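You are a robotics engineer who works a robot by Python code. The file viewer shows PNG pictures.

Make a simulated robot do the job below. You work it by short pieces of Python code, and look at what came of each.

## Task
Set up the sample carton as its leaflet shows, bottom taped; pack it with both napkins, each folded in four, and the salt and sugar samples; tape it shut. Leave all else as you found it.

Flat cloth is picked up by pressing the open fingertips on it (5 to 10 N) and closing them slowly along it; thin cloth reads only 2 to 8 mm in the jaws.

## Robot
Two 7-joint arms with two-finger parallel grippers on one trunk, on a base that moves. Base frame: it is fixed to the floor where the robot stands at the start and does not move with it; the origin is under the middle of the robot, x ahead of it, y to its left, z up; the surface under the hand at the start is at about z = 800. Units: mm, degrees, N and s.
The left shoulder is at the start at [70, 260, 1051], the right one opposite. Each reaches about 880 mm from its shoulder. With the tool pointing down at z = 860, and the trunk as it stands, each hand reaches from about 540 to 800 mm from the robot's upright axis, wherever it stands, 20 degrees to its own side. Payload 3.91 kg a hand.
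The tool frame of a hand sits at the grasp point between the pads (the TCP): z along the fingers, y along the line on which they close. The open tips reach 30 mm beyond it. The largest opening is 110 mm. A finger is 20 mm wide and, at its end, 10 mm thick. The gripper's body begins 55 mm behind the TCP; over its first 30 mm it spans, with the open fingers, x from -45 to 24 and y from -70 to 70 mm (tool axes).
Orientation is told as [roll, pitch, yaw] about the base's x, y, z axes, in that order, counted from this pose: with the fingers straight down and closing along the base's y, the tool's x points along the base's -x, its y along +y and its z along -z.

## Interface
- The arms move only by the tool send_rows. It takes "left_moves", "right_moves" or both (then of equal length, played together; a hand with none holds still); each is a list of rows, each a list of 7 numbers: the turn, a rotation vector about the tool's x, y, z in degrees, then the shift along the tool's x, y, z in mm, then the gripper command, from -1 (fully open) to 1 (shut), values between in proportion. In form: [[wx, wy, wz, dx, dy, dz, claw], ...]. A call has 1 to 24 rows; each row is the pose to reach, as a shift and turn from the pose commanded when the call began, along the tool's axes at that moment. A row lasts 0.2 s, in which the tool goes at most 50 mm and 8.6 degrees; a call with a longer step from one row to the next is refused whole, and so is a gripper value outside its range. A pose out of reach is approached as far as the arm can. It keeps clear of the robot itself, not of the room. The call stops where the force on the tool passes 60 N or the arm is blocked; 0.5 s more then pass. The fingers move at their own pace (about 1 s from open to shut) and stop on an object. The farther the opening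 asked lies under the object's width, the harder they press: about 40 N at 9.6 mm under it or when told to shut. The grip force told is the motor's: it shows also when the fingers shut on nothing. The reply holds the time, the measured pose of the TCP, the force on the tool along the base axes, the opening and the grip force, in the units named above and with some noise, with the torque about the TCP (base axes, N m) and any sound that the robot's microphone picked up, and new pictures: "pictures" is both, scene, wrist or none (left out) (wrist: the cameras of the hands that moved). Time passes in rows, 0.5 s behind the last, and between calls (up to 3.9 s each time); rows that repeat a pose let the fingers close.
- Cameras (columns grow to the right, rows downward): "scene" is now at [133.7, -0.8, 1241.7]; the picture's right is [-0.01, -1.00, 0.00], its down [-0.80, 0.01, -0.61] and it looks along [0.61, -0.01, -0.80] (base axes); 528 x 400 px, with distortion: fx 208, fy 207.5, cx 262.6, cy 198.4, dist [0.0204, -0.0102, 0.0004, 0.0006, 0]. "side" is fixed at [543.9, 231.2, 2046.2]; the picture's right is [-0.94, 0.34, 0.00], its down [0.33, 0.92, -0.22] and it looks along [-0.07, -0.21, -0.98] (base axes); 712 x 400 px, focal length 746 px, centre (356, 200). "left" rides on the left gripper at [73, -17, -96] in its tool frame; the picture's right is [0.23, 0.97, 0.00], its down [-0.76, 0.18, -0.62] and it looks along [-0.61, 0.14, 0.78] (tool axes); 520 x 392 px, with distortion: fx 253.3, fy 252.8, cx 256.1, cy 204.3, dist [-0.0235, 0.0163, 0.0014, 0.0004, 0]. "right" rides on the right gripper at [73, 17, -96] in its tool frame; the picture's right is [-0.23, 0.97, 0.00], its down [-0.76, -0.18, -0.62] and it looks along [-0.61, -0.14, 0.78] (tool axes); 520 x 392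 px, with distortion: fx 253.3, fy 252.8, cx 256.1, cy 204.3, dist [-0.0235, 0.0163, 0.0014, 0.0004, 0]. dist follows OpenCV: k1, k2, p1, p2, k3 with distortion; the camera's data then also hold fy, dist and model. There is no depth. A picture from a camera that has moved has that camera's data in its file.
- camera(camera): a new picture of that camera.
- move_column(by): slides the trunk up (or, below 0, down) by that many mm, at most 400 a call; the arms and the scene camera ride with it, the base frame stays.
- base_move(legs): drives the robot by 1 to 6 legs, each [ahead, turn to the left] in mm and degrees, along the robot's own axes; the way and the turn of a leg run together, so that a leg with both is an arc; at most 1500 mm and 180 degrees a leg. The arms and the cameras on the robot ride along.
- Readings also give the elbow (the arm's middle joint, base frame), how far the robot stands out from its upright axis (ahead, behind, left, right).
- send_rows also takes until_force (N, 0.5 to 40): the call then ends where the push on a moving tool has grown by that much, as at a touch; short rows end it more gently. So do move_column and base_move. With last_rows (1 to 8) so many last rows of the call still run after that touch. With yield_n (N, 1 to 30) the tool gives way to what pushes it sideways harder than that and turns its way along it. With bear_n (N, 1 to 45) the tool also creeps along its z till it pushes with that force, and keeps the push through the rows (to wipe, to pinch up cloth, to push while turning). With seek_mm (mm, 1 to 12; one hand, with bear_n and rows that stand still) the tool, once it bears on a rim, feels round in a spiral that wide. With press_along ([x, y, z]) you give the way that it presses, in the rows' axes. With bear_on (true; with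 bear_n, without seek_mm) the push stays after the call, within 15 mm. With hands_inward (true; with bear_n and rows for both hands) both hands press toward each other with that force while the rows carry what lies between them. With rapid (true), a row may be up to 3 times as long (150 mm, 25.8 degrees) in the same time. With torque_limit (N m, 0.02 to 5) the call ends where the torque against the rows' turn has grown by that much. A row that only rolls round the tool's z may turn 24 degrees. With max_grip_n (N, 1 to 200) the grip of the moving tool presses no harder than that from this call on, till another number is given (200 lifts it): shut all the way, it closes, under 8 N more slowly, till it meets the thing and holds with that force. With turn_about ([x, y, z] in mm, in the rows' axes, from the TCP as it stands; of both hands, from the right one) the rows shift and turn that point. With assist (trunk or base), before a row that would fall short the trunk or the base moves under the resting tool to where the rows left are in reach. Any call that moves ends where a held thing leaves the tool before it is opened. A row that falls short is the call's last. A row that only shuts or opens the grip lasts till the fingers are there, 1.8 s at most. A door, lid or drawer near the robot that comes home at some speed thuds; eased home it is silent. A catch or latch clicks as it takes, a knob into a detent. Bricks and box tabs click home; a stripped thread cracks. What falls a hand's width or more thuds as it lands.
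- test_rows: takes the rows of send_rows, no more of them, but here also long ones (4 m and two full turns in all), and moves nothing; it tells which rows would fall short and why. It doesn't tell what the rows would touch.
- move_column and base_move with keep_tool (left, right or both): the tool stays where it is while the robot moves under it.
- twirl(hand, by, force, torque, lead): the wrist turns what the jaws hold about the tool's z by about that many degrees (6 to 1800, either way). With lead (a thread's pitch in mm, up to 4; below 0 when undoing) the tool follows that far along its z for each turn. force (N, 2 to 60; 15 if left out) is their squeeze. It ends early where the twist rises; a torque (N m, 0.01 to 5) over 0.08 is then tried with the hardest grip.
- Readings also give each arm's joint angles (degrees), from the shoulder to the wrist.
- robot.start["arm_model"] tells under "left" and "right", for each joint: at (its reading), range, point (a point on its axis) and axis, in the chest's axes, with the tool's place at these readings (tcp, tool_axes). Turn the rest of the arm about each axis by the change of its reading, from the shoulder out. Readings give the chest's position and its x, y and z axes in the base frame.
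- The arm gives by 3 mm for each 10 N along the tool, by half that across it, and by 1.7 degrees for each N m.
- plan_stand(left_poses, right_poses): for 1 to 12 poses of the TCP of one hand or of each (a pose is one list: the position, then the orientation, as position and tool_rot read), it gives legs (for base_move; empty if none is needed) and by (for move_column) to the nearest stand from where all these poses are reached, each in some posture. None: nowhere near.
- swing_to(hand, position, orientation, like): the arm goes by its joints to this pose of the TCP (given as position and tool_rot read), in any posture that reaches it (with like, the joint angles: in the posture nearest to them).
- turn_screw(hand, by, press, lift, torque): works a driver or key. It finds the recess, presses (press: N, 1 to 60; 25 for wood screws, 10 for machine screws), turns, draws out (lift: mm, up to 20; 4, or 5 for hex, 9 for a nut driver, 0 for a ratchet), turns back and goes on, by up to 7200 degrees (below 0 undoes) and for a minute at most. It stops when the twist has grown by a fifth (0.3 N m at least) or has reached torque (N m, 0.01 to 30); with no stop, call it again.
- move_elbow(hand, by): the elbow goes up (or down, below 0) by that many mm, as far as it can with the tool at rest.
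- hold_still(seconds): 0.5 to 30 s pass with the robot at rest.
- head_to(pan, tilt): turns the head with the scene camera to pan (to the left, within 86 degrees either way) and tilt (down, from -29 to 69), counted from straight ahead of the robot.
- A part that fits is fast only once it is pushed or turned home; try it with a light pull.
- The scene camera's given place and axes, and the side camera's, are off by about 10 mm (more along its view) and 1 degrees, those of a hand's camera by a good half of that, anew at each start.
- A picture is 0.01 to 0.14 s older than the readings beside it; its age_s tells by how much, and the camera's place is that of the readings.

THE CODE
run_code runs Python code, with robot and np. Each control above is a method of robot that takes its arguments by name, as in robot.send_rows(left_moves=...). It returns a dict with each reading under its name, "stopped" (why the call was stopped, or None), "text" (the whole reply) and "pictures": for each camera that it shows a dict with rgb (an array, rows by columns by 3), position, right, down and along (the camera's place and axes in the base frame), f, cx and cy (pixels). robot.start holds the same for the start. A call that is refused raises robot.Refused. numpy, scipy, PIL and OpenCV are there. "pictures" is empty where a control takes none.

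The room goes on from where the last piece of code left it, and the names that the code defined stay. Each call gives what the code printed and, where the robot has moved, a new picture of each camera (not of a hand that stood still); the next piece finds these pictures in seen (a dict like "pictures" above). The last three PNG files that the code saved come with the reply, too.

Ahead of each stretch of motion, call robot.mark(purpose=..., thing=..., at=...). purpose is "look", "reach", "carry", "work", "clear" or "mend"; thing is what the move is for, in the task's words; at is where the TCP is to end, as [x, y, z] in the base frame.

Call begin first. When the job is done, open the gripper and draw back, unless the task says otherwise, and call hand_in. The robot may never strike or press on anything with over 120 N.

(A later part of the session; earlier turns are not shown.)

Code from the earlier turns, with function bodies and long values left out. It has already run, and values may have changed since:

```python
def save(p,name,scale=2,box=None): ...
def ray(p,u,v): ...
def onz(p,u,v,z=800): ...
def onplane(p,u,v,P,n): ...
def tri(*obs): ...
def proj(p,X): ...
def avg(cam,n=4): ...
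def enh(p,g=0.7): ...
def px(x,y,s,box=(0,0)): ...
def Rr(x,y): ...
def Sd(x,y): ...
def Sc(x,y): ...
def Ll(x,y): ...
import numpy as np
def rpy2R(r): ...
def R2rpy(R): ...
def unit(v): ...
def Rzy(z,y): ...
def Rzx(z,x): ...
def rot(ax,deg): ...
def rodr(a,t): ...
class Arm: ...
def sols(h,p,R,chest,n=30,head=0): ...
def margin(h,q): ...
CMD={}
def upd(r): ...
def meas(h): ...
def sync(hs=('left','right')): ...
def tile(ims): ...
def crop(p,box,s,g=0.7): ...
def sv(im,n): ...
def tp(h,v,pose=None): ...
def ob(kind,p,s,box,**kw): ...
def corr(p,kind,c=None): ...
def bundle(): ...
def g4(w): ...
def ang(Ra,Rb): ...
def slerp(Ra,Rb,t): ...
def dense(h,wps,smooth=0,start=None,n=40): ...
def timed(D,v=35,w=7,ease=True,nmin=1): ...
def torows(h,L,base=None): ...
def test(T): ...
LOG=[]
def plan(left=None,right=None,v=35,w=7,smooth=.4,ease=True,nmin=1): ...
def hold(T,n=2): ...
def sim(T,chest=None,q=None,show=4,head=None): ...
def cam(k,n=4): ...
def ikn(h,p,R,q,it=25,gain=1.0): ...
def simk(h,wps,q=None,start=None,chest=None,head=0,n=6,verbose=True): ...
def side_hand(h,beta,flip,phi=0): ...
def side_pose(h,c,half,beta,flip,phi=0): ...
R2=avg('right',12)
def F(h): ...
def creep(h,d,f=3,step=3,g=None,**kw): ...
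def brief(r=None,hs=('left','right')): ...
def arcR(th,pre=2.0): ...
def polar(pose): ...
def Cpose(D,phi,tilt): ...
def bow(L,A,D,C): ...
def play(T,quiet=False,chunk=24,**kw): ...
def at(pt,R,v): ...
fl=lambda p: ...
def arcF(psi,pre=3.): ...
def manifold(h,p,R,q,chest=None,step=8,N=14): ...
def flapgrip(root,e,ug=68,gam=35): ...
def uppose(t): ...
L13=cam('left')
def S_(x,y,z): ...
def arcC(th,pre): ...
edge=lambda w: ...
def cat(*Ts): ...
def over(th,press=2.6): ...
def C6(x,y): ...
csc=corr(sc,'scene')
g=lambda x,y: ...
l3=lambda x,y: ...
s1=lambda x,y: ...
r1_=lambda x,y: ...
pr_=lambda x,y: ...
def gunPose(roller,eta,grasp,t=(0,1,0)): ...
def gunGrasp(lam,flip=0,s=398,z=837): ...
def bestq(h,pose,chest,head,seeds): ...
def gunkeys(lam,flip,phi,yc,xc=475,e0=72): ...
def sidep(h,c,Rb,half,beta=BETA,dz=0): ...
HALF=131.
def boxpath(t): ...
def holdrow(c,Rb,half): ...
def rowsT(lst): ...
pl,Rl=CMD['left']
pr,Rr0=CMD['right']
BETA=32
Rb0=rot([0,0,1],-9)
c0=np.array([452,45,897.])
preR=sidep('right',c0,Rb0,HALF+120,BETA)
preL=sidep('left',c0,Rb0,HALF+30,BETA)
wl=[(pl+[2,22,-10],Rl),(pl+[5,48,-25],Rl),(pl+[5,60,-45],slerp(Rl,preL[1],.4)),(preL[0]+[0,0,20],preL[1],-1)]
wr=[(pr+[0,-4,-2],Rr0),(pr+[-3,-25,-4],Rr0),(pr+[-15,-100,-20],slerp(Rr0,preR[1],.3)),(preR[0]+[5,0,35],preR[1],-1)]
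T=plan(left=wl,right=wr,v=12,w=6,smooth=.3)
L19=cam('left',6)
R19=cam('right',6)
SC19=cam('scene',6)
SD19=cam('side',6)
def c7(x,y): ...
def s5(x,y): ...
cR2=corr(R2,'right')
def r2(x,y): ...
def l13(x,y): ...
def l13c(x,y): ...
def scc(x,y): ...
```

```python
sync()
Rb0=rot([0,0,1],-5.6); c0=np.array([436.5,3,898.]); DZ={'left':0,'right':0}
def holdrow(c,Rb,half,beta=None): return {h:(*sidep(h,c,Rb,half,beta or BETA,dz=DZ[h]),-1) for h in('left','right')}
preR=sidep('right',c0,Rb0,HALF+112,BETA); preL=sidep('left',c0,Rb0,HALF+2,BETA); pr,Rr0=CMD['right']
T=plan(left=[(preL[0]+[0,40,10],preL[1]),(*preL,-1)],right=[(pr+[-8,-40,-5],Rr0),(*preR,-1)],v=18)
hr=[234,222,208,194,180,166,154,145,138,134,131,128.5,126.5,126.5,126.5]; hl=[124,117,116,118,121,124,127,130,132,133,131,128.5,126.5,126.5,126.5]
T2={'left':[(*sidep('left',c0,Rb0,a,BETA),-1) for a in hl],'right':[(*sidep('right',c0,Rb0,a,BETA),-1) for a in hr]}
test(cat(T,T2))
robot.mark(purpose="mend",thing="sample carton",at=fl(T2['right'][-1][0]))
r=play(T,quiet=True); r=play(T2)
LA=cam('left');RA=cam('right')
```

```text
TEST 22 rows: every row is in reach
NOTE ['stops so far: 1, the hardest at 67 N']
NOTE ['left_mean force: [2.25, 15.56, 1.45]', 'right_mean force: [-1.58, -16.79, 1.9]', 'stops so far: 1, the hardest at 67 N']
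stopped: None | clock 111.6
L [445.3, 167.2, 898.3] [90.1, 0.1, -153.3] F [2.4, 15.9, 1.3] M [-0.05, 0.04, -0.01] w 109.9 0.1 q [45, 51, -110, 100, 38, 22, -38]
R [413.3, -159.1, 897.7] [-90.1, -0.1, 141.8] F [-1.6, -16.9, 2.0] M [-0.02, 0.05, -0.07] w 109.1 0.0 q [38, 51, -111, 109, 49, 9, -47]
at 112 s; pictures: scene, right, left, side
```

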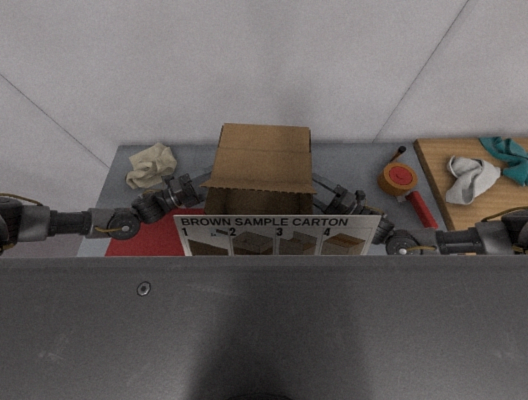

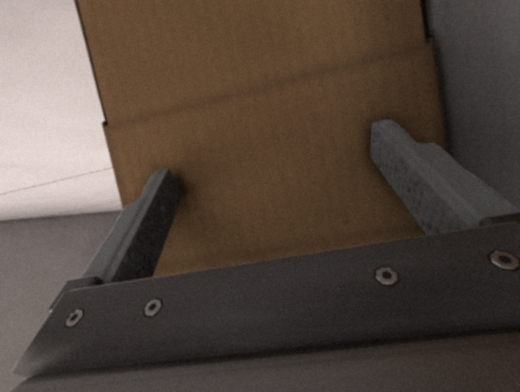

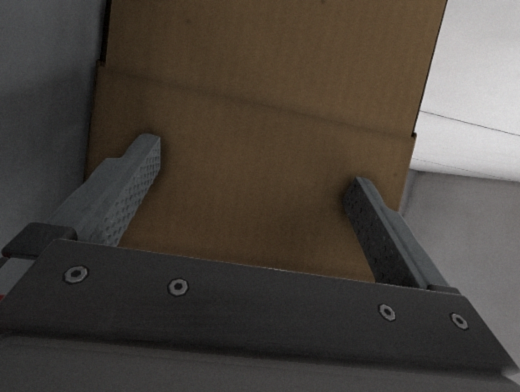

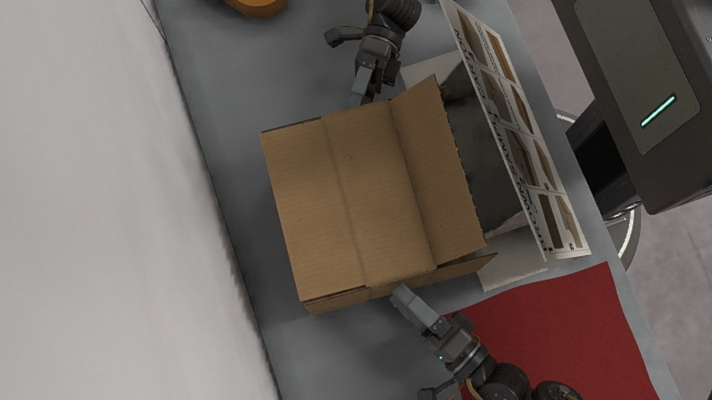

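```python
HS=126.5
robot.mark(purpose="carry",thing="sample carton",at=fl(holdrow(c0+[20,0,25],Rb0,HS)['right'][0]))
T=hold(rowsT([holdrow(c0+np.array([20*t*t,0,25*t]),Rb0,HS) for t in(0.08,.2,.36,.54,.72,.88,1)]),3)
r=play(T)
LB=cam('left');RB=cam('right')
sv(np.vstack([tile([crop(LA,(60,0,460,240),2,.55),crop(RA,(60,0,460,240),2)]),tile([crop(LB,(60,0,460,240),2,.55),crop(RB,(60,0,460,240),2)])]),'a.png')
```

```text
NOTE ['left_mean force: [2.12, 14.36, -0.63]', 'right_mean force: [-0.78, -14.78, -0.69]', 'stops so far: 1, the hardest at 67 N']
stopped: None | clock 113.7
L [465.3, 167.2, 922.5] [90.0, 0.1, -153.3] F [2.1, 14.2, -0.6] M [0.05, 0.04, 0.06] w 109.9 0.1 q [49, 52, -109, 102, 36, 20, -36]
R [433.4, -159.2, 921.9] [-90.1, -0.2, 141.7] F [-0.8, -14.5, -0.6] M [0.02, 0.03, -0.08] w 109.1 0.0 q [42, 52, -110, 111, 46, 7, -46]
at 114 s; pictures: scene, right, left, side, a.png
```

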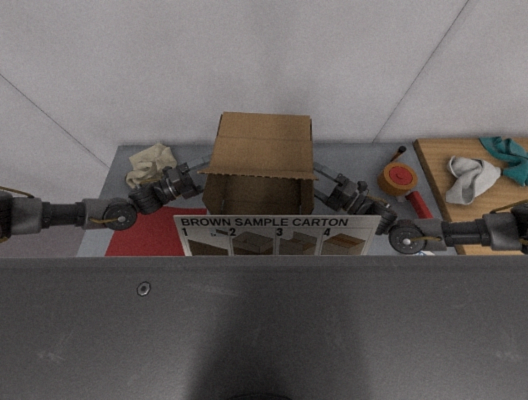

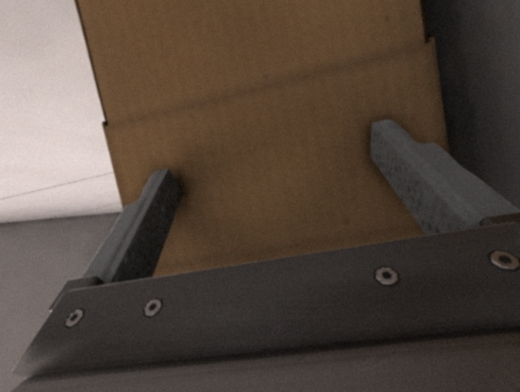

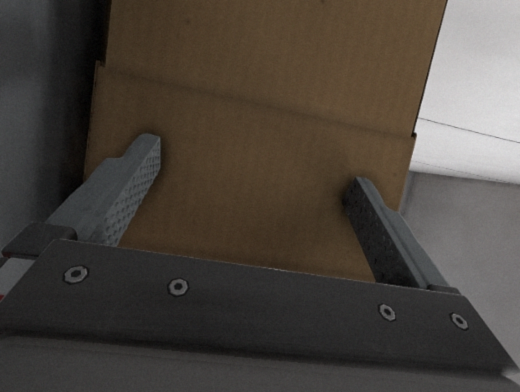

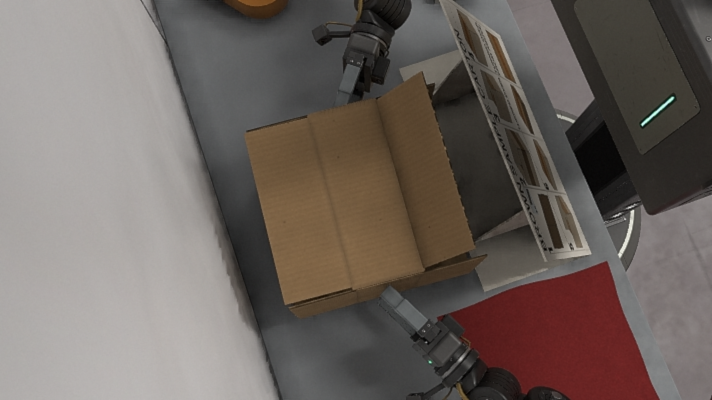

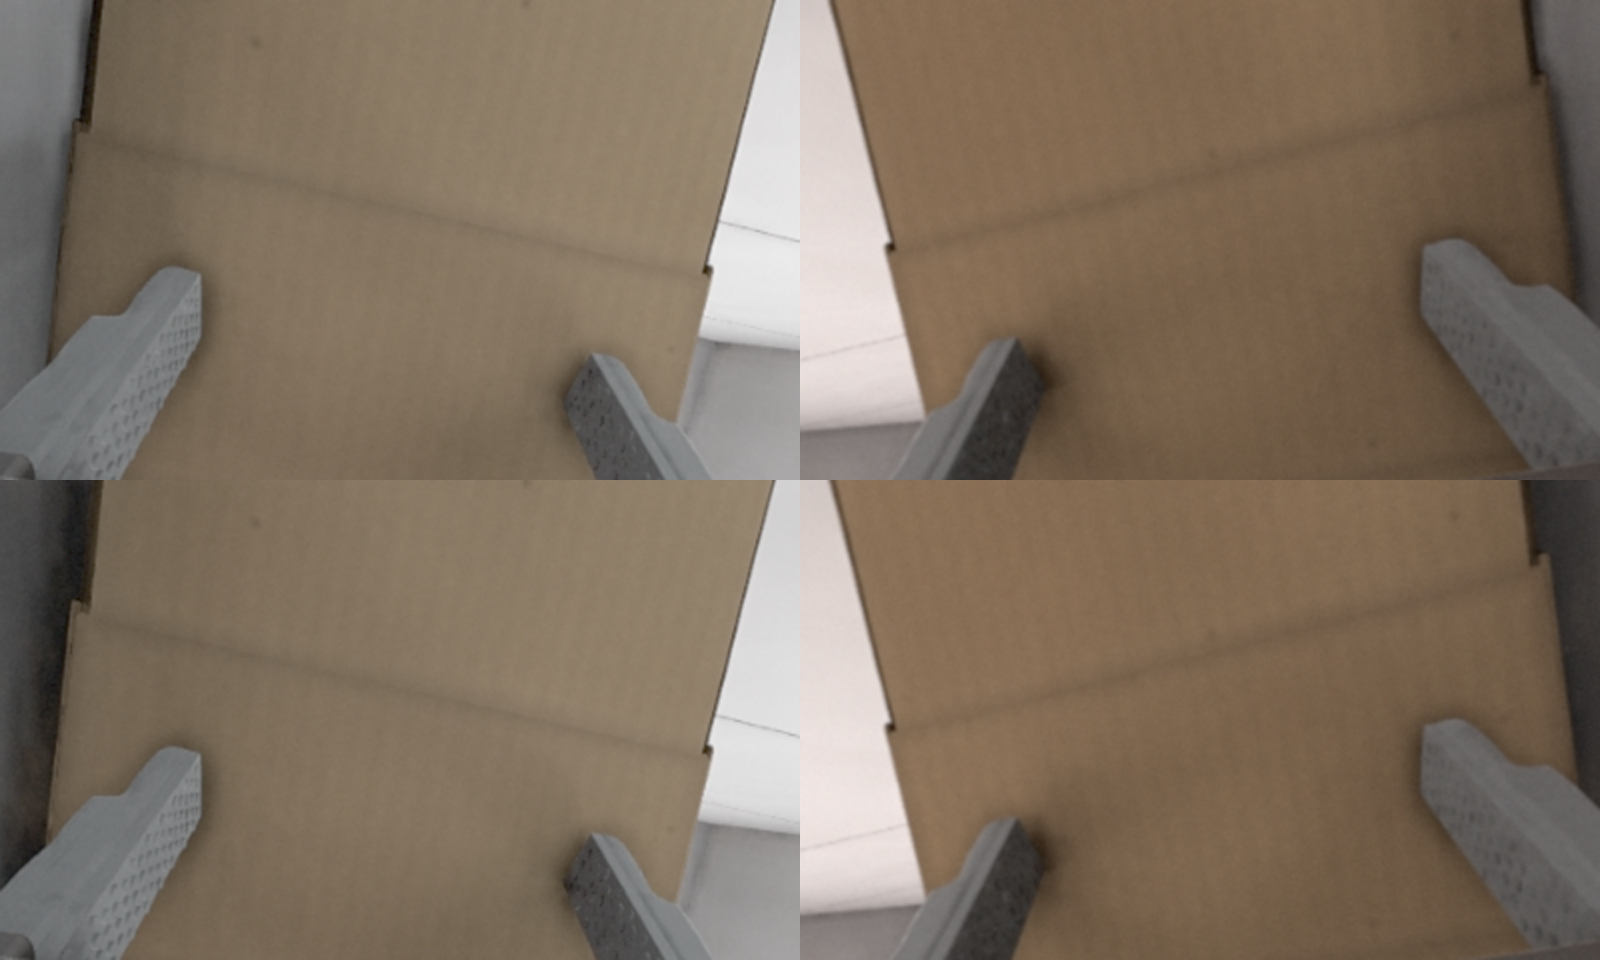

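```python
def bp(ph):
    f=np.radians(ph); t=ph/90
    z=800+146*np.sin(f)+97*np.cos(f)+26-14*np.clip((t-.7)/.3,0,1)
    return np.array([456.5+(478-456.5)*min(1,t/0.25)-10*np.clip((t-.6)/.4,0,1),3*(1-t),z]),rot([0,0,1],-5.6-6.4*t)@rot([0,1,0],ph)
def slip():
    out=[]
    for h,A in(('left',LA),('right',RA)):
        B=avg(h,2); a=A['rgb'].mean(2)[20:160,90:430].astype(np.float32); b=B['rgb'].mean(2)[20:160,90:430].astype(np.float32)
        out.append(crop(B,(60,0,460,240),2,.55 if h=='left' else .7))
    return tile(out)
T=hold(rowsT([holdrow(*bp(a),HS) for a in(1,2.5,4.5,7,9.5,12,14.5,17,19,20)]),2); test(T)
robot.mark(purpose="carry",thing="sample carton",at=fl(holdrow(*bp(90),HS)['right'][0]))
r=play(T); sv(slip(),'a.png')
```

```text
TEST 12 rows: every row is in reach
NOTE ['left_mean force: [2.31, 14.53, -1.03]', 'right_mean force: [-1.3, -15.01, -0.8]', 'stops so far: 1, the hardest at 67 N']
stopped: None | clock 116.2
L [489.1, 166.3, 968.8] [78.9, -16.8, -152.7] F [2.5, 14.2, -1.1] M [-0.02, -0.07, 0.09] w 109.9 0.0 q [62, 57, -109, 111, 18, 11, -14]
R [449.5, -159.1, 968.5] [-78.7, -16.9, 138.5] F [-1.3, -15.0, -0.9] M [0.08, 0.09, -0.13] w 109.1 0.0 q [54, 58, -110, 124, 31, -9, -25]
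at 116 s; pictures: scene, right, left, side, a.png
```

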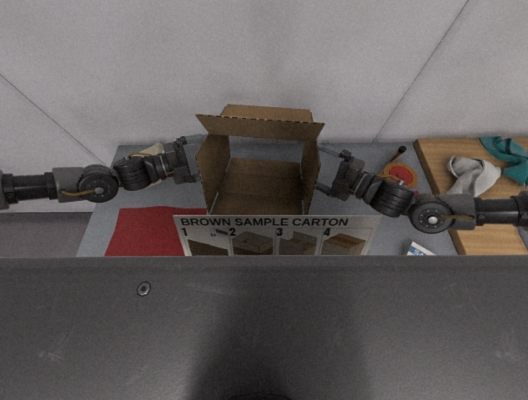

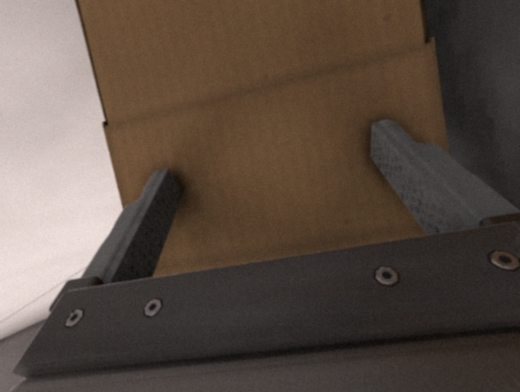

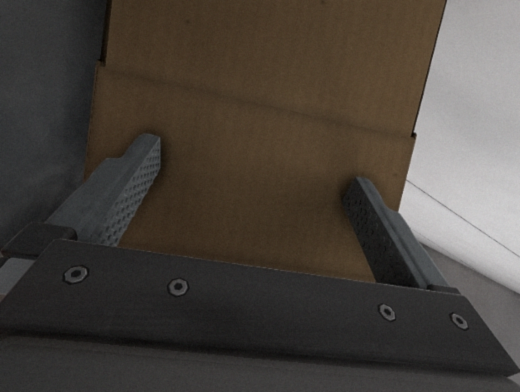

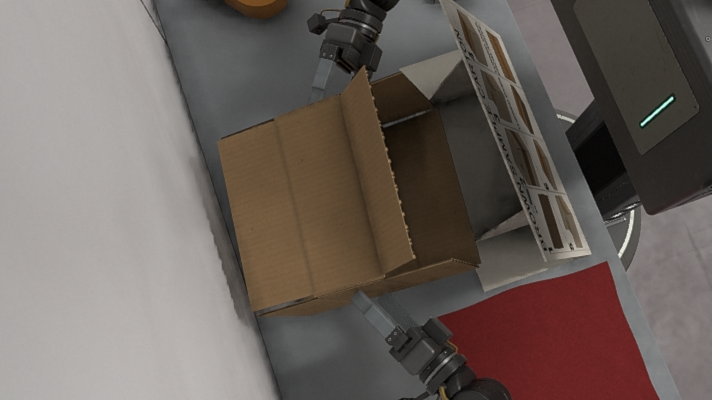

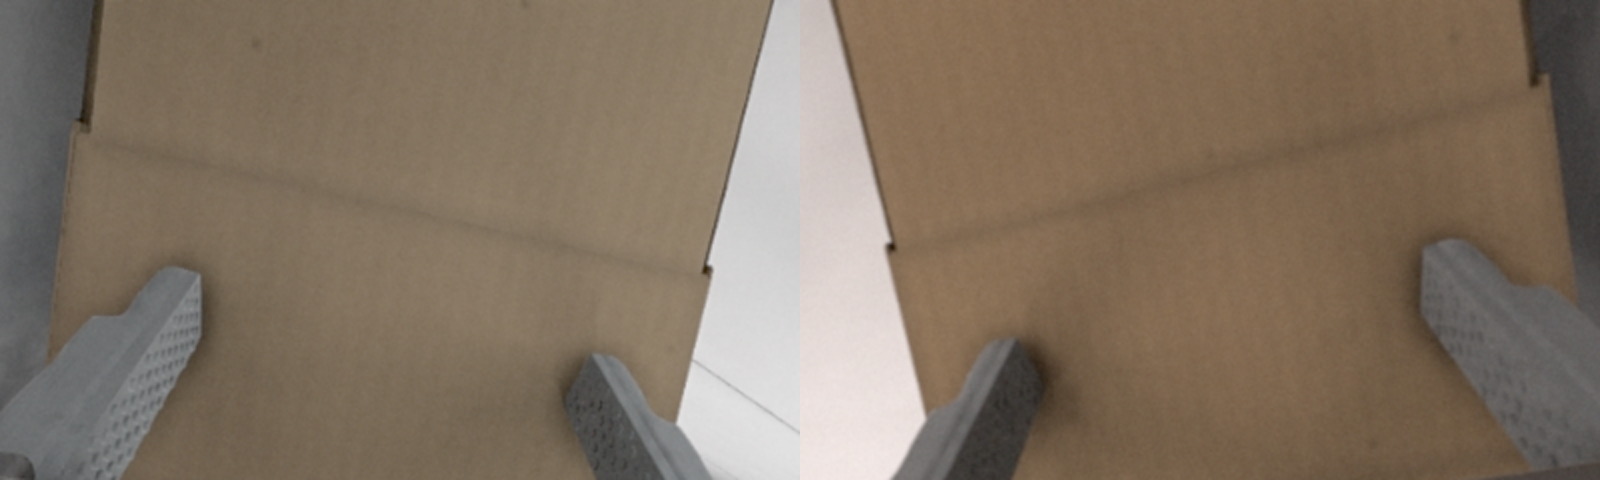

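```python
T=rowsT([holdrow(*bp(a),HS) for a in np.r_[21.5,np.arange(24,53,2.6),54,55]]); test(T)
r=play(T)
ok=abs(F('left')[1])>9 and abs(F('right')[1])>9
if ok:
    T=hold(rowsT([holdrow(*bp(a),HS) for a in np.r_[56.5,np.arange(59,87,2.7),88.5,90]]),2); test(T); r=play(T)
sv(slip(),'a.png')
```

```text
TEST 15 rows: every row is in reach
NOTE ['stops so far: 1, the hardest at 67 N']
stopped: None | clock 119.8
L [500.2, 158.6, 1006.9] [52.9, -44.1, -142.4] F [1.3, 2.5, 0.0] M [0.15, 0.03, -0.11] w 110.1 0.0 q [79, 55, -107, 110, -10, 17, 25]
R [448.3, -154.4, 1006.6] [-52.6, -43.9, 123.0] F [-0.1, -2.5, 0.2] M [-0.14, 0.07, 0.14] w 109.1 0.1 q [73, 60, -109, 130, 0, -15, 27]
at 120 s; pictures: scene, right, left, side, a.png
```

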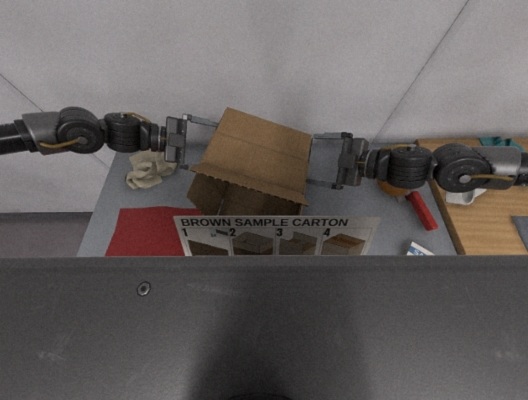

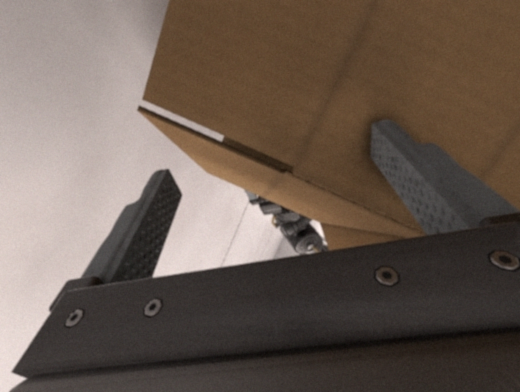

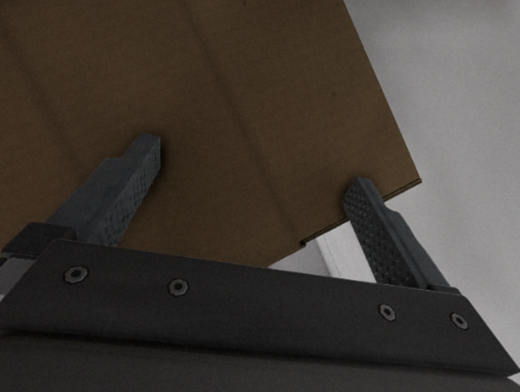

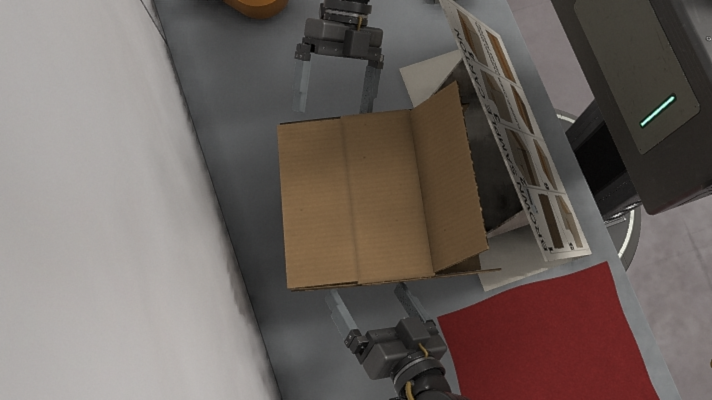

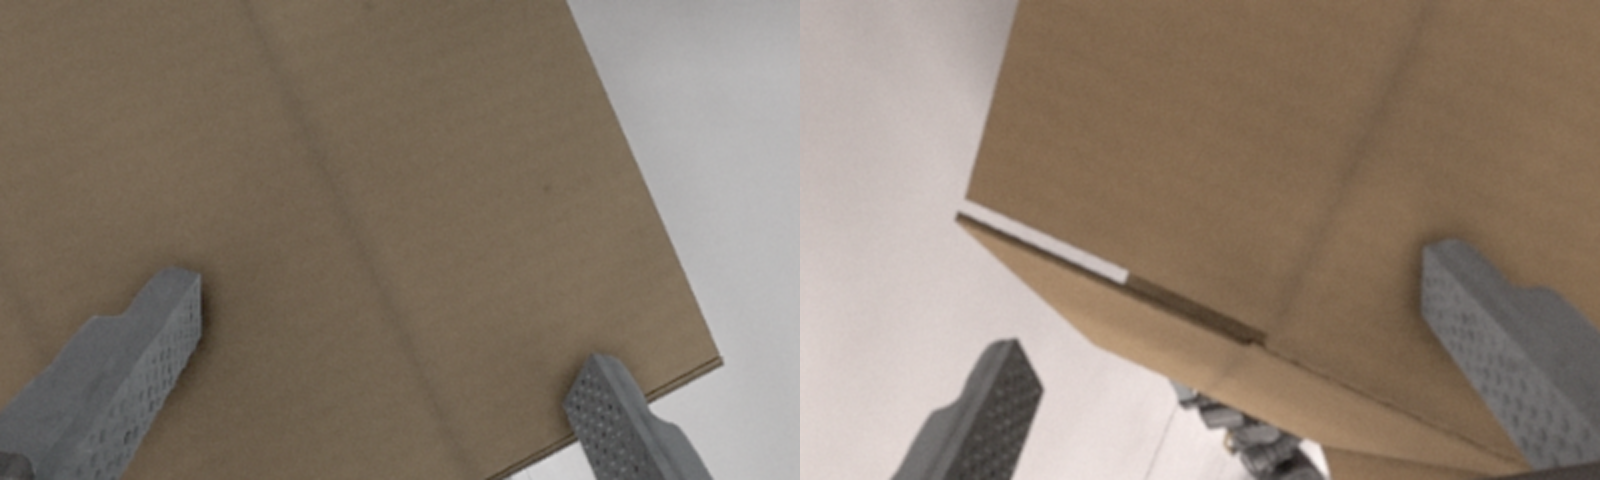

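```python
def fld(t,k): return [l for l in t.split('\n') if l.startswith(k)]
for t in LOG[-12:]:
    print(fld(t,'clock'),fld(t,'chest position'),fld(t,'robot x'),fld(t,'chest axes'))
print(LOG[-1])
L20=cam('left',6);R20=cam('right',6);SC20=cam('scene',6);SD20=cam('side',6)
sv(crop(SC20,(150,80,380,225),7),'a.png'); sv(crop(SD20,(240,50,540,340),5),'b.png')
```

```text
['clock: 86.5'] ['chest position: [-0.7, 0.5, 1276.7]'] ['robot x, y, heading: [2.2, -6.1, 0.1]'] ['chest axes: [[1.0, -0.0007, 0.0006], [0.0007, 1.0, -0.0004], [-0.0006, 0.0004, 1.0]]']
['clock: 89.6'] ['chest position: [0.2, -0.6, 1278.7]'] ['robot x, y, heading: [2.2, -6.1, -0.0]'] ['chest axes: [[1.0, -0.0015, -0.0002], [0.0015, 1.0, 0.0005], [0.0002, -0.0005, 1.0]]']
['clock: 94.4'] ['chest position: [-0.0, -0.0, 1277.6]'] ['robot x, y, heading: [2.1, -6.1, -0.0]'] ['chest axes: [[1.0, -0.0015, -0.0001], [0.0015, 1.0, 0.0], [0.0001, 0.0, 1.0]]']
['clock: 97.2'] ['chest position: [0.1, -0.1, 1278.0]'] ['robot x, y, heading: [2.1, -6.1, -0.0]'] ['chest axes: [[1.0, -0.0015, -0.0001], [0.0015, 1.0, 0.0001], [0.0001, -0.0001, 1.0]]']
['clock: 98.3'] ['chest position: [-0.0, 0.2, 1278.0]'] ['robot x, y, heading: [2.1, -6.1, -0.0]'] ['chest axes: [[1.0, -0.0015, -0.0001], [0.0015, 1.0, -0.0001], [0.0001, 0.0001, 1.0]]']
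['clock: 102.8'] ['chest position: [0.2, 0.1, 1278.2]'] ['robot x, y, heading: [2.1, -6.1, -0.0]'] ['chest axes: [[1.0, -0.0015, -0.0002], [0.0015, 1.0, -0.0001], [0.0002, 0.0001, 1.0]]']
['clock: 106.8'] ['chest position: [-0.2, 0.0, 1278.8]'] ['robot x, y, heading: [2.1, -6.1, -0.0]'] ['chest axes: [[1.0, -0.0015, 0.0001], [0.0015, 1.0, 0.0], [-0.0001, 0.0, 1.0]]']
['clock: 108.5'] ['chest position: [0.3, -0.2, 1278.5]'] ['robot x, y, heading: [2.2, -6.1, -0.0]'] ['chest axes: [[1.0, -0.0015, -0.0003], [0.0015, 1.0, 0.0002], [0.0003, -0.0002, 1.0]]']
['clock: 111.6'] ['chest position: [-0.4, 0.0, 1278.5]'] ['robot x, y, heading: [2.1, -6.1, -0.0]'] ['chest axes: [[1.0, -0.0015, 0.0003], [0.0015, 1.0, 0.0], [-0.0003, 0.0, 1.0]]']
['clock: 113.7'] ['chest position: [0.2, 0.0, 1278.4]'] ['robot x, y, heading: [2.1, -6.1, -0.0]'] ['chest axes: [[1.0, -0.0015, -0.0002], [0.0015, 1.0, 0.0], [0.0002, 0.0, 1.0]]']
['clock: 116.2'] ['chest position: [0.2, -0.1, 1277.5]'] ['robot x, y, heading: [2.1, -6.1, -0.0]'] ['chest axes: [[1.0, -0.0015, -0.0002], [0.0015, 1.0, 0.0], [0.0002, 0.0, 1.0]]']
['clock: 119.8'] ['chest position: [0.3, -0.1, 1278.9]'] ['robot x, y, heading: [2.2, -6.1, -0.0]'] ['chest axes: [[1.0, -0.0015, -0.0003], [0.0015, 1.0, 0.0001], [0.0003, -0.0001, 1.0]]']
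clock: 119.8
left_position: [500.2, 158.6, 1006.9]
left_tool_rot: [52.9, -44.1, -142.4]
left_wrist_force: [1.3, 2.5, 0.0]
left_moment: [0.15, 0.03, -0.11]
left_gripper_width: 110.1
left_finger_force: 0.0
left_joint angles: [79.2, 55.0, -107.3, 110.1, -10.2, 16.6, 24.8]
left_elbow: [306.0, 553.0, 1225.0]
right_position: [448.3, -154.4, 1006.6]
right_tool_rot: [-52.6, -43.9, 123.0]
right_wrist_force: [-0.1, -2.5, 0.2]
right_moment: [-0.14, 0.07, 0.14]
right_gripper_width: 109.1
right_finger_force: 0.1
right_joint angles: [72.6, 60.5, -108.7, 129.8, 0.3, -15.3, 26.6]
right_elbow: [268.0, -576.0, 1206.0]
left joints allow a turn about the tool's z of: [200.0, -150.0]
right joints allow a turn about the tool's z of: [140.0, -200.0]
trunk travel left (down, up): [-788.0, 152.0]
robot x, y, heading: [2.2, -6.1, -0.0]
stands out: [560.0, 280.0, 630.0, 650.0]
chest position: [0.3, -0.1, 1278.9]
chest axes: [[1.0, -0.0015, -0.0003], [0.0015, 1.0, 0.0001], [0.0003, -0.0001, 1.0]]
head pan, tilt: [0.1, 63.9]
stops so far: 1, the hardest at 67 N
at 120 s; pictures: a.png, b.png
```

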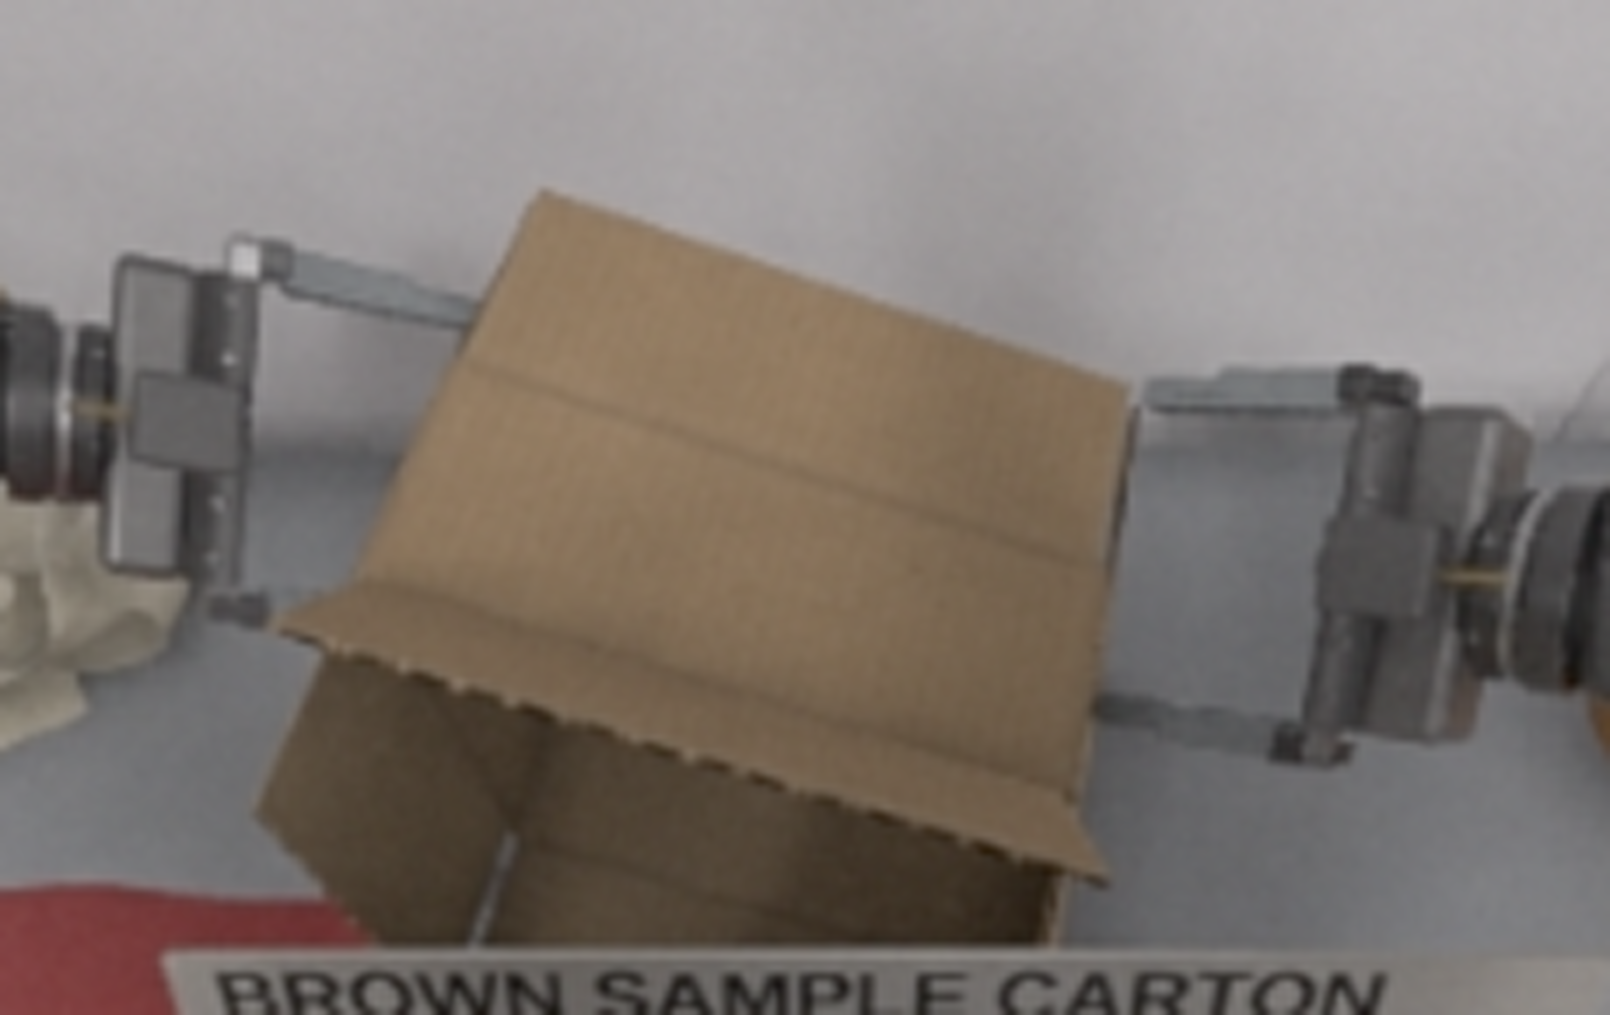

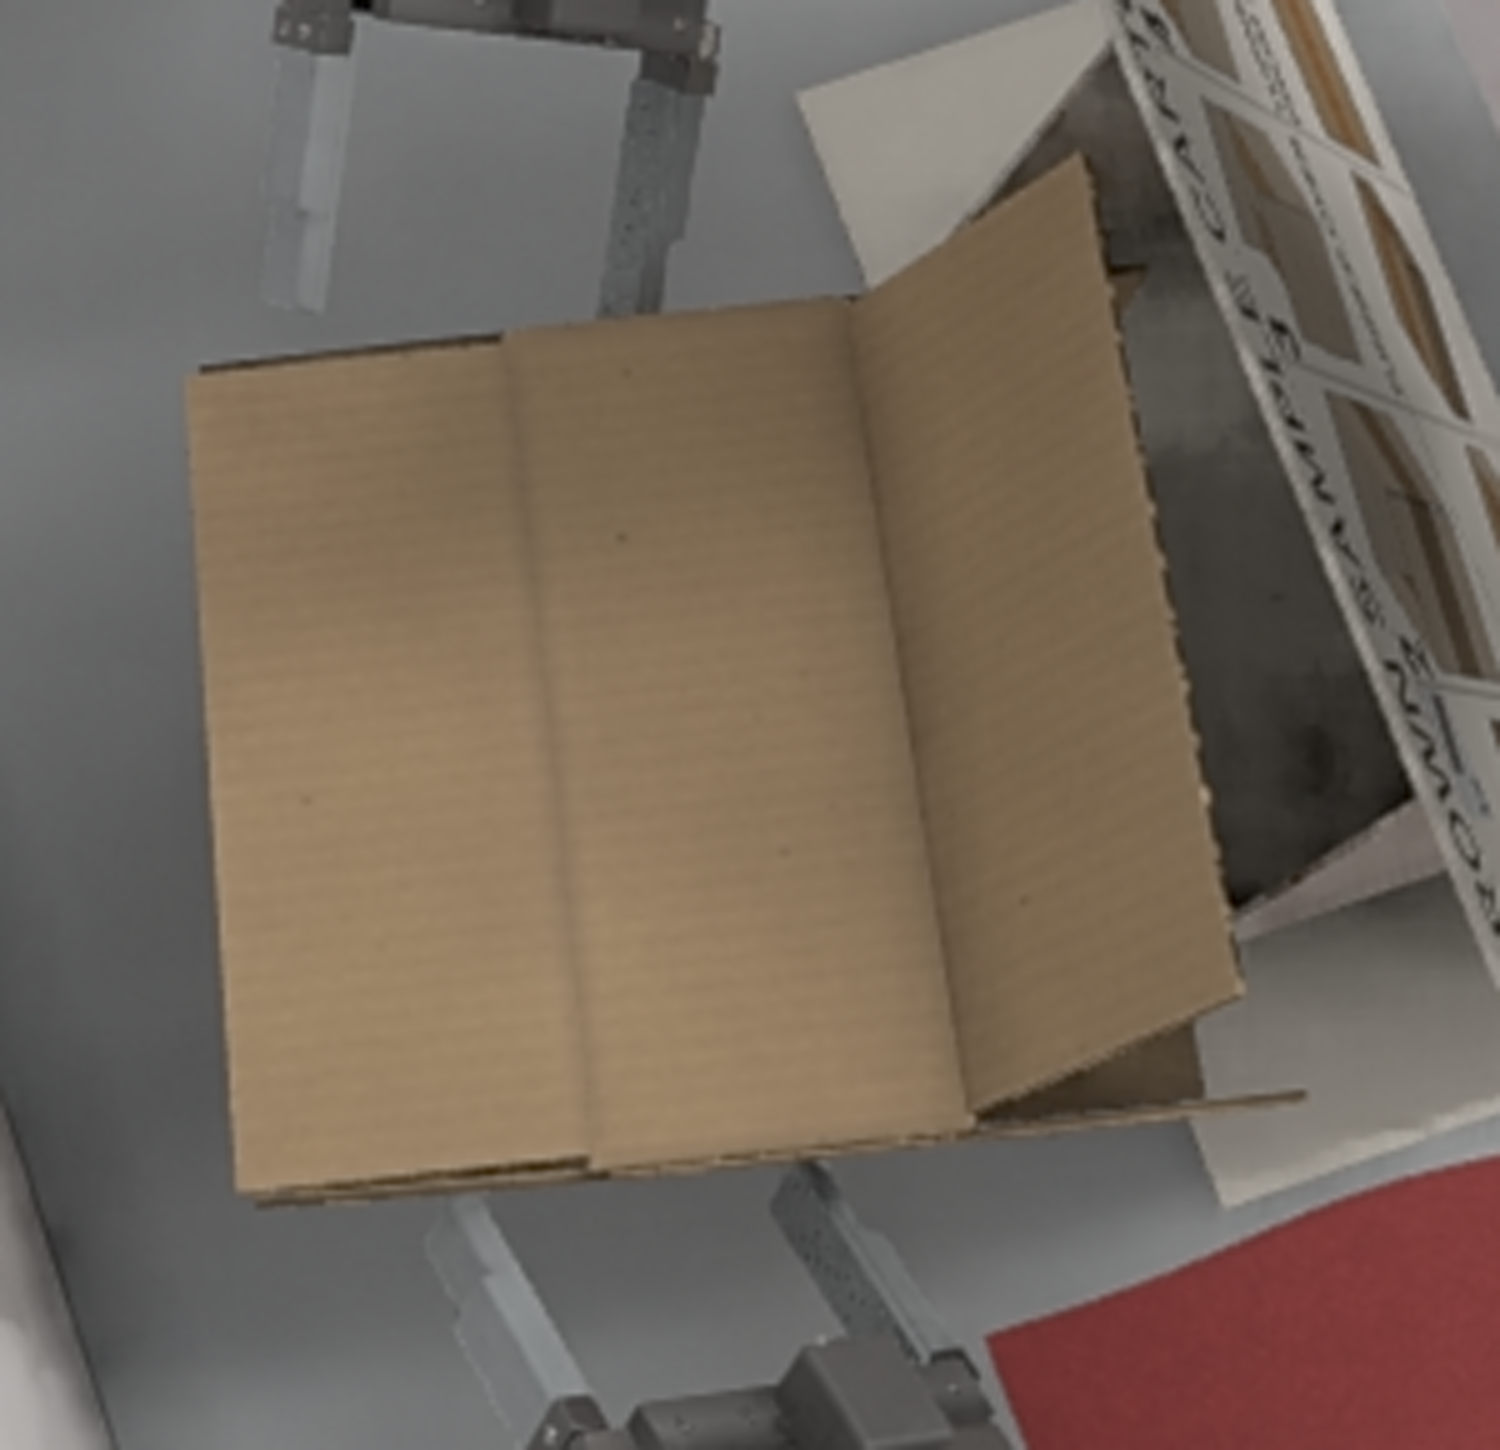

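```python
import inspect
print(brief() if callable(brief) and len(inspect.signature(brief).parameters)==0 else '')
```

```text
at 120 s; pictures: none, as the robot has not moved
```

```python
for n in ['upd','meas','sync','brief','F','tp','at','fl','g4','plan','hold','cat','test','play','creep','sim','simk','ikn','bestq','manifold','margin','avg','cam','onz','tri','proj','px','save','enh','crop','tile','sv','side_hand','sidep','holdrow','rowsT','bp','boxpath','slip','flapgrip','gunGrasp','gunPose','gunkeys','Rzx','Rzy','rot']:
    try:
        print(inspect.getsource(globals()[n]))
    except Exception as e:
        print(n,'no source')
SC=cam('scene');SD=cam('side');L=cam('left');R_=cam('right')
sv(crop(SC,(0,0,528,400),2),'sc.png'); sv(crop(SD,(0,0,712,400),2),'sd.png'); sv(tile([crop(L,(0,0,520,392),1.5),crop(R_,(0,0,520,392),1.5)]),'lr.png')
```

```text
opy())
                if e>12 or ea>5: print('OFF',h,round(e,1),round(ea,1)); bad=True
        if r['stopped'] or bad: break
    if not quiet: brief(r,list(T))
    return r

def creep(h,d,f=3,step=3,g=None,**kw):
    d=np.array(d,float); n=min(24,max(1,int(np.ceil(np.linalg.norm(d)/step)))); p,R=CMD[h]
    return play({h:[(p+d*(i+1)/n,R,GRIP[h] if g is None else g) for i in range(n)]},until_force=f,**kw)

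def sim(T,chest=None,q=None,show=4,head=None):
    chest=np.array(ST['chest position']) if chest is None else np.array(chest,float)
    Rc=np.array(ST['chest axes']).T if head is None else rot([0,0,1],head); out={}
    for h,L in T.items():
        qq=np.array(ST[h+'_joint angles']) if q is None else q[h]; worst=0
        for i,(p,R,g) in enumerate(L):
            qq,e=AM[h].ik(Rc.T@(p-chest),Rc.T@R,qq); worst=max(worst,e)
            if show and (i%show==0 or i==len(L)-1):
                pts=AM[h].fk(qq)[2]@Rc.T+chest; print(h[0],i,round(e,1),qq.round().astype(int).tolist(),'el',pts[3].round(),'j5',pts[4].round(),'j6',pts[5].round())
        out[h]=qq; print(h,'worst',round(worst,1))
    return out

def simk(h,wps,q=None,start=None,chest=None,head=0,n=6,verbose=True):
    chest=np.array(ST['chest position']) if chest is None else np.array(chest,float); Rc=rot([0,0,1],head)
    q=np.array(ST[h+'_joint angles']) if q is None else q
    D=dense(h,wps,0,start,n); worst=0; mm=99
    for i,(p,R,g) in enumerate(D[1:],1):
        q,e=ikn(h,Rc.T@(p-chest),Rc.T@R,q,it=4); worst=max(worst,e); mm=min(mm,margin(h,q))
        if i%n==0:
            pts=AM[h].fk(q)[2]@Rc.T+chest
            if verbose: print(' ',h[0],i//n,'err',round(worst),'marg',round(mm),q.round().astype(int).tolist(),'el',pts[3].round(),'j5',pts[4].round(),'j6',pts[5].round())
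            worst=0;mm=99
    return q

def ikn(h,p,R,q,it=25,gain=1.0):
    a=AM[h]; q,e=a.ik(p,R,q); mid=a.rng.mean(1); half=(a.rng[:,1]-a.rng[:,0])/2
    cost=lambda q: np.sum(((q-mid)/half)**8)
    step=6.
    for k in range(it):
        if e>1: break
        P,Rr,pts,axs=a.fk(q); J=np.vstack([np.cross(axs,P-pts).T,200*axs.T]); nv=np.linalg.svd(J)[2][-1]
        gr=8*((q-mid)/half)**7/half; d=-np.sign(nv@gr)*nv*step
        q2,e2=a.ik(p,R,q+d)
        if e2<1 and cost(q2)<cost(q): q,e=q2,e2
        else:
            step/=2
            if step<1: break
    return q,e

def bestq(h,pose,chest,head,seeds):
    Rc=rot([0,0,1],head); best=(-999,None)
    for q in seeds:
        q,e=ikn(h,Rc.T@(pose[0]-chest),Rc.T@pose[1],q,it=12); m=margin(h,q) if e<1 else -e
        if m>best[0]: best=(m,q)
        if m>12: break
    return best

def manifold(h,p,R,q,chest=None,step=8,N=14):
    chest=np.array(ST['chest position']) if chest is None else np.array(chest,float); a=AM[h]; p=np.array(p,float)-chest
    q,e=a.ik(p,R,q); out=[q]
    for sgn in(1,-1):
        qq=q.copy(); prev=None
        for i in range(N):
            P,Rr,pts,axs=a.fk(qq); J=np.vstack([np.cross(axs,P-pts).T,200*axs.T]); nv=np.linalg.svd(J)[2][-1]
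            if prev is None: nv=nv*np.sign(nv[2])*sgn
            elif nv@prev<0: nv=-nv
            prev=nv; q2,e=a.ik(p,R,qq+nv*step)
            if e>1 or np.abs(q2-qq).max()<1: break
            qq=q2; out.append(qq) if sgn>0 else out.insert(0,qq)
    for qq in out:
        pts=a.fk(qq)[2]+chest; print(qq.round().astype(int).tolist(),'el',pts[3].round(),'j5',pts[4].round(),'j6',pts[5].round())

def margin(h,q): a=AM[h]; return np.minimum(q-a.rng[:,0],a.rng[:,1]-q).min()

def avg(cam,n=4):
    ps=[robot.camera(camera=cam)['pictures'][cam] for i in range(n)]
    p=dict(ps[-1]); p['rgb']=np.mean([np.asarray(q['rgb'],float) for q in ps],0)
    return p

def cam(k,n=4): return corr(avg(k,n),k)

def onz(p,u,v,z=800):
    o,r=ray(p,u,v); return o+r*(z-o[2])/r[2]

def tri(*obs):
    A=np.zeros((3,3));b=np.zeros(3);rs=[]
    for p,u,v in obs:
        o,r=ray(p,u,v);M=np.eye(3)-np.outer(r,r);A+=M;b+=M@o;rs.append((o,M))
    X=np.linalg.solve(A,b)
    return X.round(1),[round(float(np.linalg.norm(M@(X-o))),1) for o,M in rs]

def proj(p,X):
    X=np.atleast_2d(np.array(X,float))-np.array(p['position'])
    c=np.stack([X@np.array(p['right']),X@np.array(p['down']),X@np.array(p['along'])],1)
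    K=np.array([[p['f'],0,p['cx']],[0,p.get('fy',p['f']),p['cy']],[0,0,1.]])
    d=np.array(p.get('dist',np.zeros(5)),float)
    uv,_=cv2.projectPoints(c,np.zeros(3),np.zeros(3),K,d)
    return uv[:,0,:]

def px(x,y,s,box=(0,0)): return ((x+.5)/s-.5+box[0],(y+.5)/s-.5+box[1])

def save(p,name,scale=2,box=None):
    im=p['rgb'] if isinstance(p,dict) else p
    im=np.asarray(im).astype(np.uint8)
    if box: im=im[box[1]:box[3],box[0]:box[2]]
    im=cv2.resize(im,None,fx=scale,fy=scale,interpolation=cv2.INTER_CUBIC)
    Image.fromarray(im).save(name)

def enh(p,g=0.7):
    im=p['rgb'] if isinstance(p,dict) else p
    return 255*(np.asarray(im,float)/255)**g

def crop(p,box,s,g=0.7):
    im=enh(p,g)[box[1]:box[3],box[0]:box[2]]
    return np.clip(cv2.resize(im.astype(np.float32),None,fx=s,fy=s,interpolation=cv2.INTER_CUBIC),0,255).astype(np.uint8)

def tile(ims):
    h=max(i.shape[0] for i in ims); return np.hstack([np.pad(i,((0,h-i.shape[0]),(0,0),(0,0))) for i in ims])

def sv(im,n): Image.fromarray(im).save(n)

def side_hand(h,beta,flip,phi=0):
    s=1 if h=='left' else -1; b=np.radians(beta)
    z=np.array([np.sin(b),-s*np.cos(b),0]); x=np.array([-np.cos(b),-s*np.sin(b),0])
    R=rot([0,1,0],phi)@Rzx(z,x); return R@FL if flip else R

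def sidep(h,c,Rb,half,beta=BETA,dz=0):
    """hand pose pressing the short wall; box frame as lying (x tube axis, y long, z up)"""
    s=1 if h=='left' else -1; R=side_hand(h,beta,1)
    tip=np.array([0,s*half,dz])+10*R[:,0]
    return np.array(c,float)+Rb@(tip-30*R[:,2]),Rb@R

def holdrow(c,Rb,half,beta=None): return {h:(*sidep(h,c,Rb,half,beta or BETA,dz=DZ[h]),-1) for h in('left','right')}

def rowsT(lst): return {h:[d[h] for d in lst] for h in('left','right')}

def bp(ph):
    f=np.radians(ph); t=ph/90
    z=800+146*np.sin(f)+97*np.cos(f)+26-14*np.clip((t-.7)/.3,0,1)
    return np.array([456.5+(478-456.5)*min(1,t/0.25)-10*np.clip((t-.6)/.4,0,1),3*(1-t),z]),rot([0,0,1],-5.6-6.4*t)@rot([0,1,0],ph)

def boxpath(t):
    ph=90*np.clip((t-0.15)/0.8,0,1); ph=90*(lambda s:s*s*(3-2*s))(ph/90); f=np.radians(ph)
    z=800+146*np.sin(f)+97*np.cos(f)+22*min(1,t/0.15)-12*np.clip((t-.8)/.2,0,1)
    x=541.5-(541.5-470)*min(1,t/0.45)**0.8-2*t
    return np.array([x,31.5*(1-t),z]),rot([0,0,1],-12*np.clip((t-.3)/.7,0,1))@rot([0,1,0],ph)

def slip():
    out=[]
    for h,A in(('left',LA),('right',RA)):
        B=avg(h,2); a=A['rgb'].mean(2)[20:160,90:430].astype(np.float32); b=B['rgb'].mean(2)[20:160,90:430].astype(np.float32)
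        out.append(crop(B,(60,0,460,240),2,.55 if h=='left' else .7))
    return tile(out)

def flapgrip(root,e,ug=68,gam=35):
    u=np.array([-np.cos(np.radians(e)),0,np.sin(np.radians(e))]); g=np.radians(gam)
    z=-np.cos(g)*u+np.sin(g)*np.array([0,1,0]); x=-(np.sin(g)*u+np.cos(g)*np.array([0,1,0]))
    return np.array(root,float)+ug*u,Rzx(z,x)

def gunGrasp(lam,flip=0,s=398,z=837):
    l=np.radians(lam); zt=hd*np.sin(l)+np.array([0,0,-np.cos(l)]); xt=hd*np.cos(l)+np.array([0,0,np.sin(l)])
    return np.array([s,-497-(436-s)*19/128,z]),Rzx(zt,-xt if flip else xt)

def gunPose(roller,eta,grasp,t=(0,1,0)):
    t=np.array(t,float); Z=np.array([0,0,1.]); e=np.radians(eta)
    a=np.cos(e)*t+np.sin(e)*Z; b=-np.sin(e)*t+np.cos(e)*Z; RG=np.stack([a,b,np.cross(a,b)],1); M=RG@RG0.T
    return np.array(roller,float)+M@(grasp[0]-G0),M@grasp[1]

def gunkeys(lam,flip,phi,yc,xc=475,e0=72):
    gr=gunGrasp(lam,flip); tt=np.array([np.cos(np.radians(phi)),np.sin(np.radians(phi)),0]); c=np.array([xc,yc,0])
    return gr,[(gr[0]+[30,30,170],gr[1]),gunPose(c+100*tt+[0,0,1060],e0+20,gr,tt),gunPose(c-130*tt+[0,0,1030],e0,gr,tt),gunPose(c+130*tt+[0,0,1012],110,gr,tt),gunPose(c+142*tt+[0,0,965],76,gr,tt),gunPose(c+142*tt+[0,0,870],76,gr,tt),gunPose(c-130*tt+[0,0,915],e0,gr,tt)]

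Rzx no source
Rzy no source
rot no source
at 120 s; pictures: sc.png, sd.png, lr.png
```

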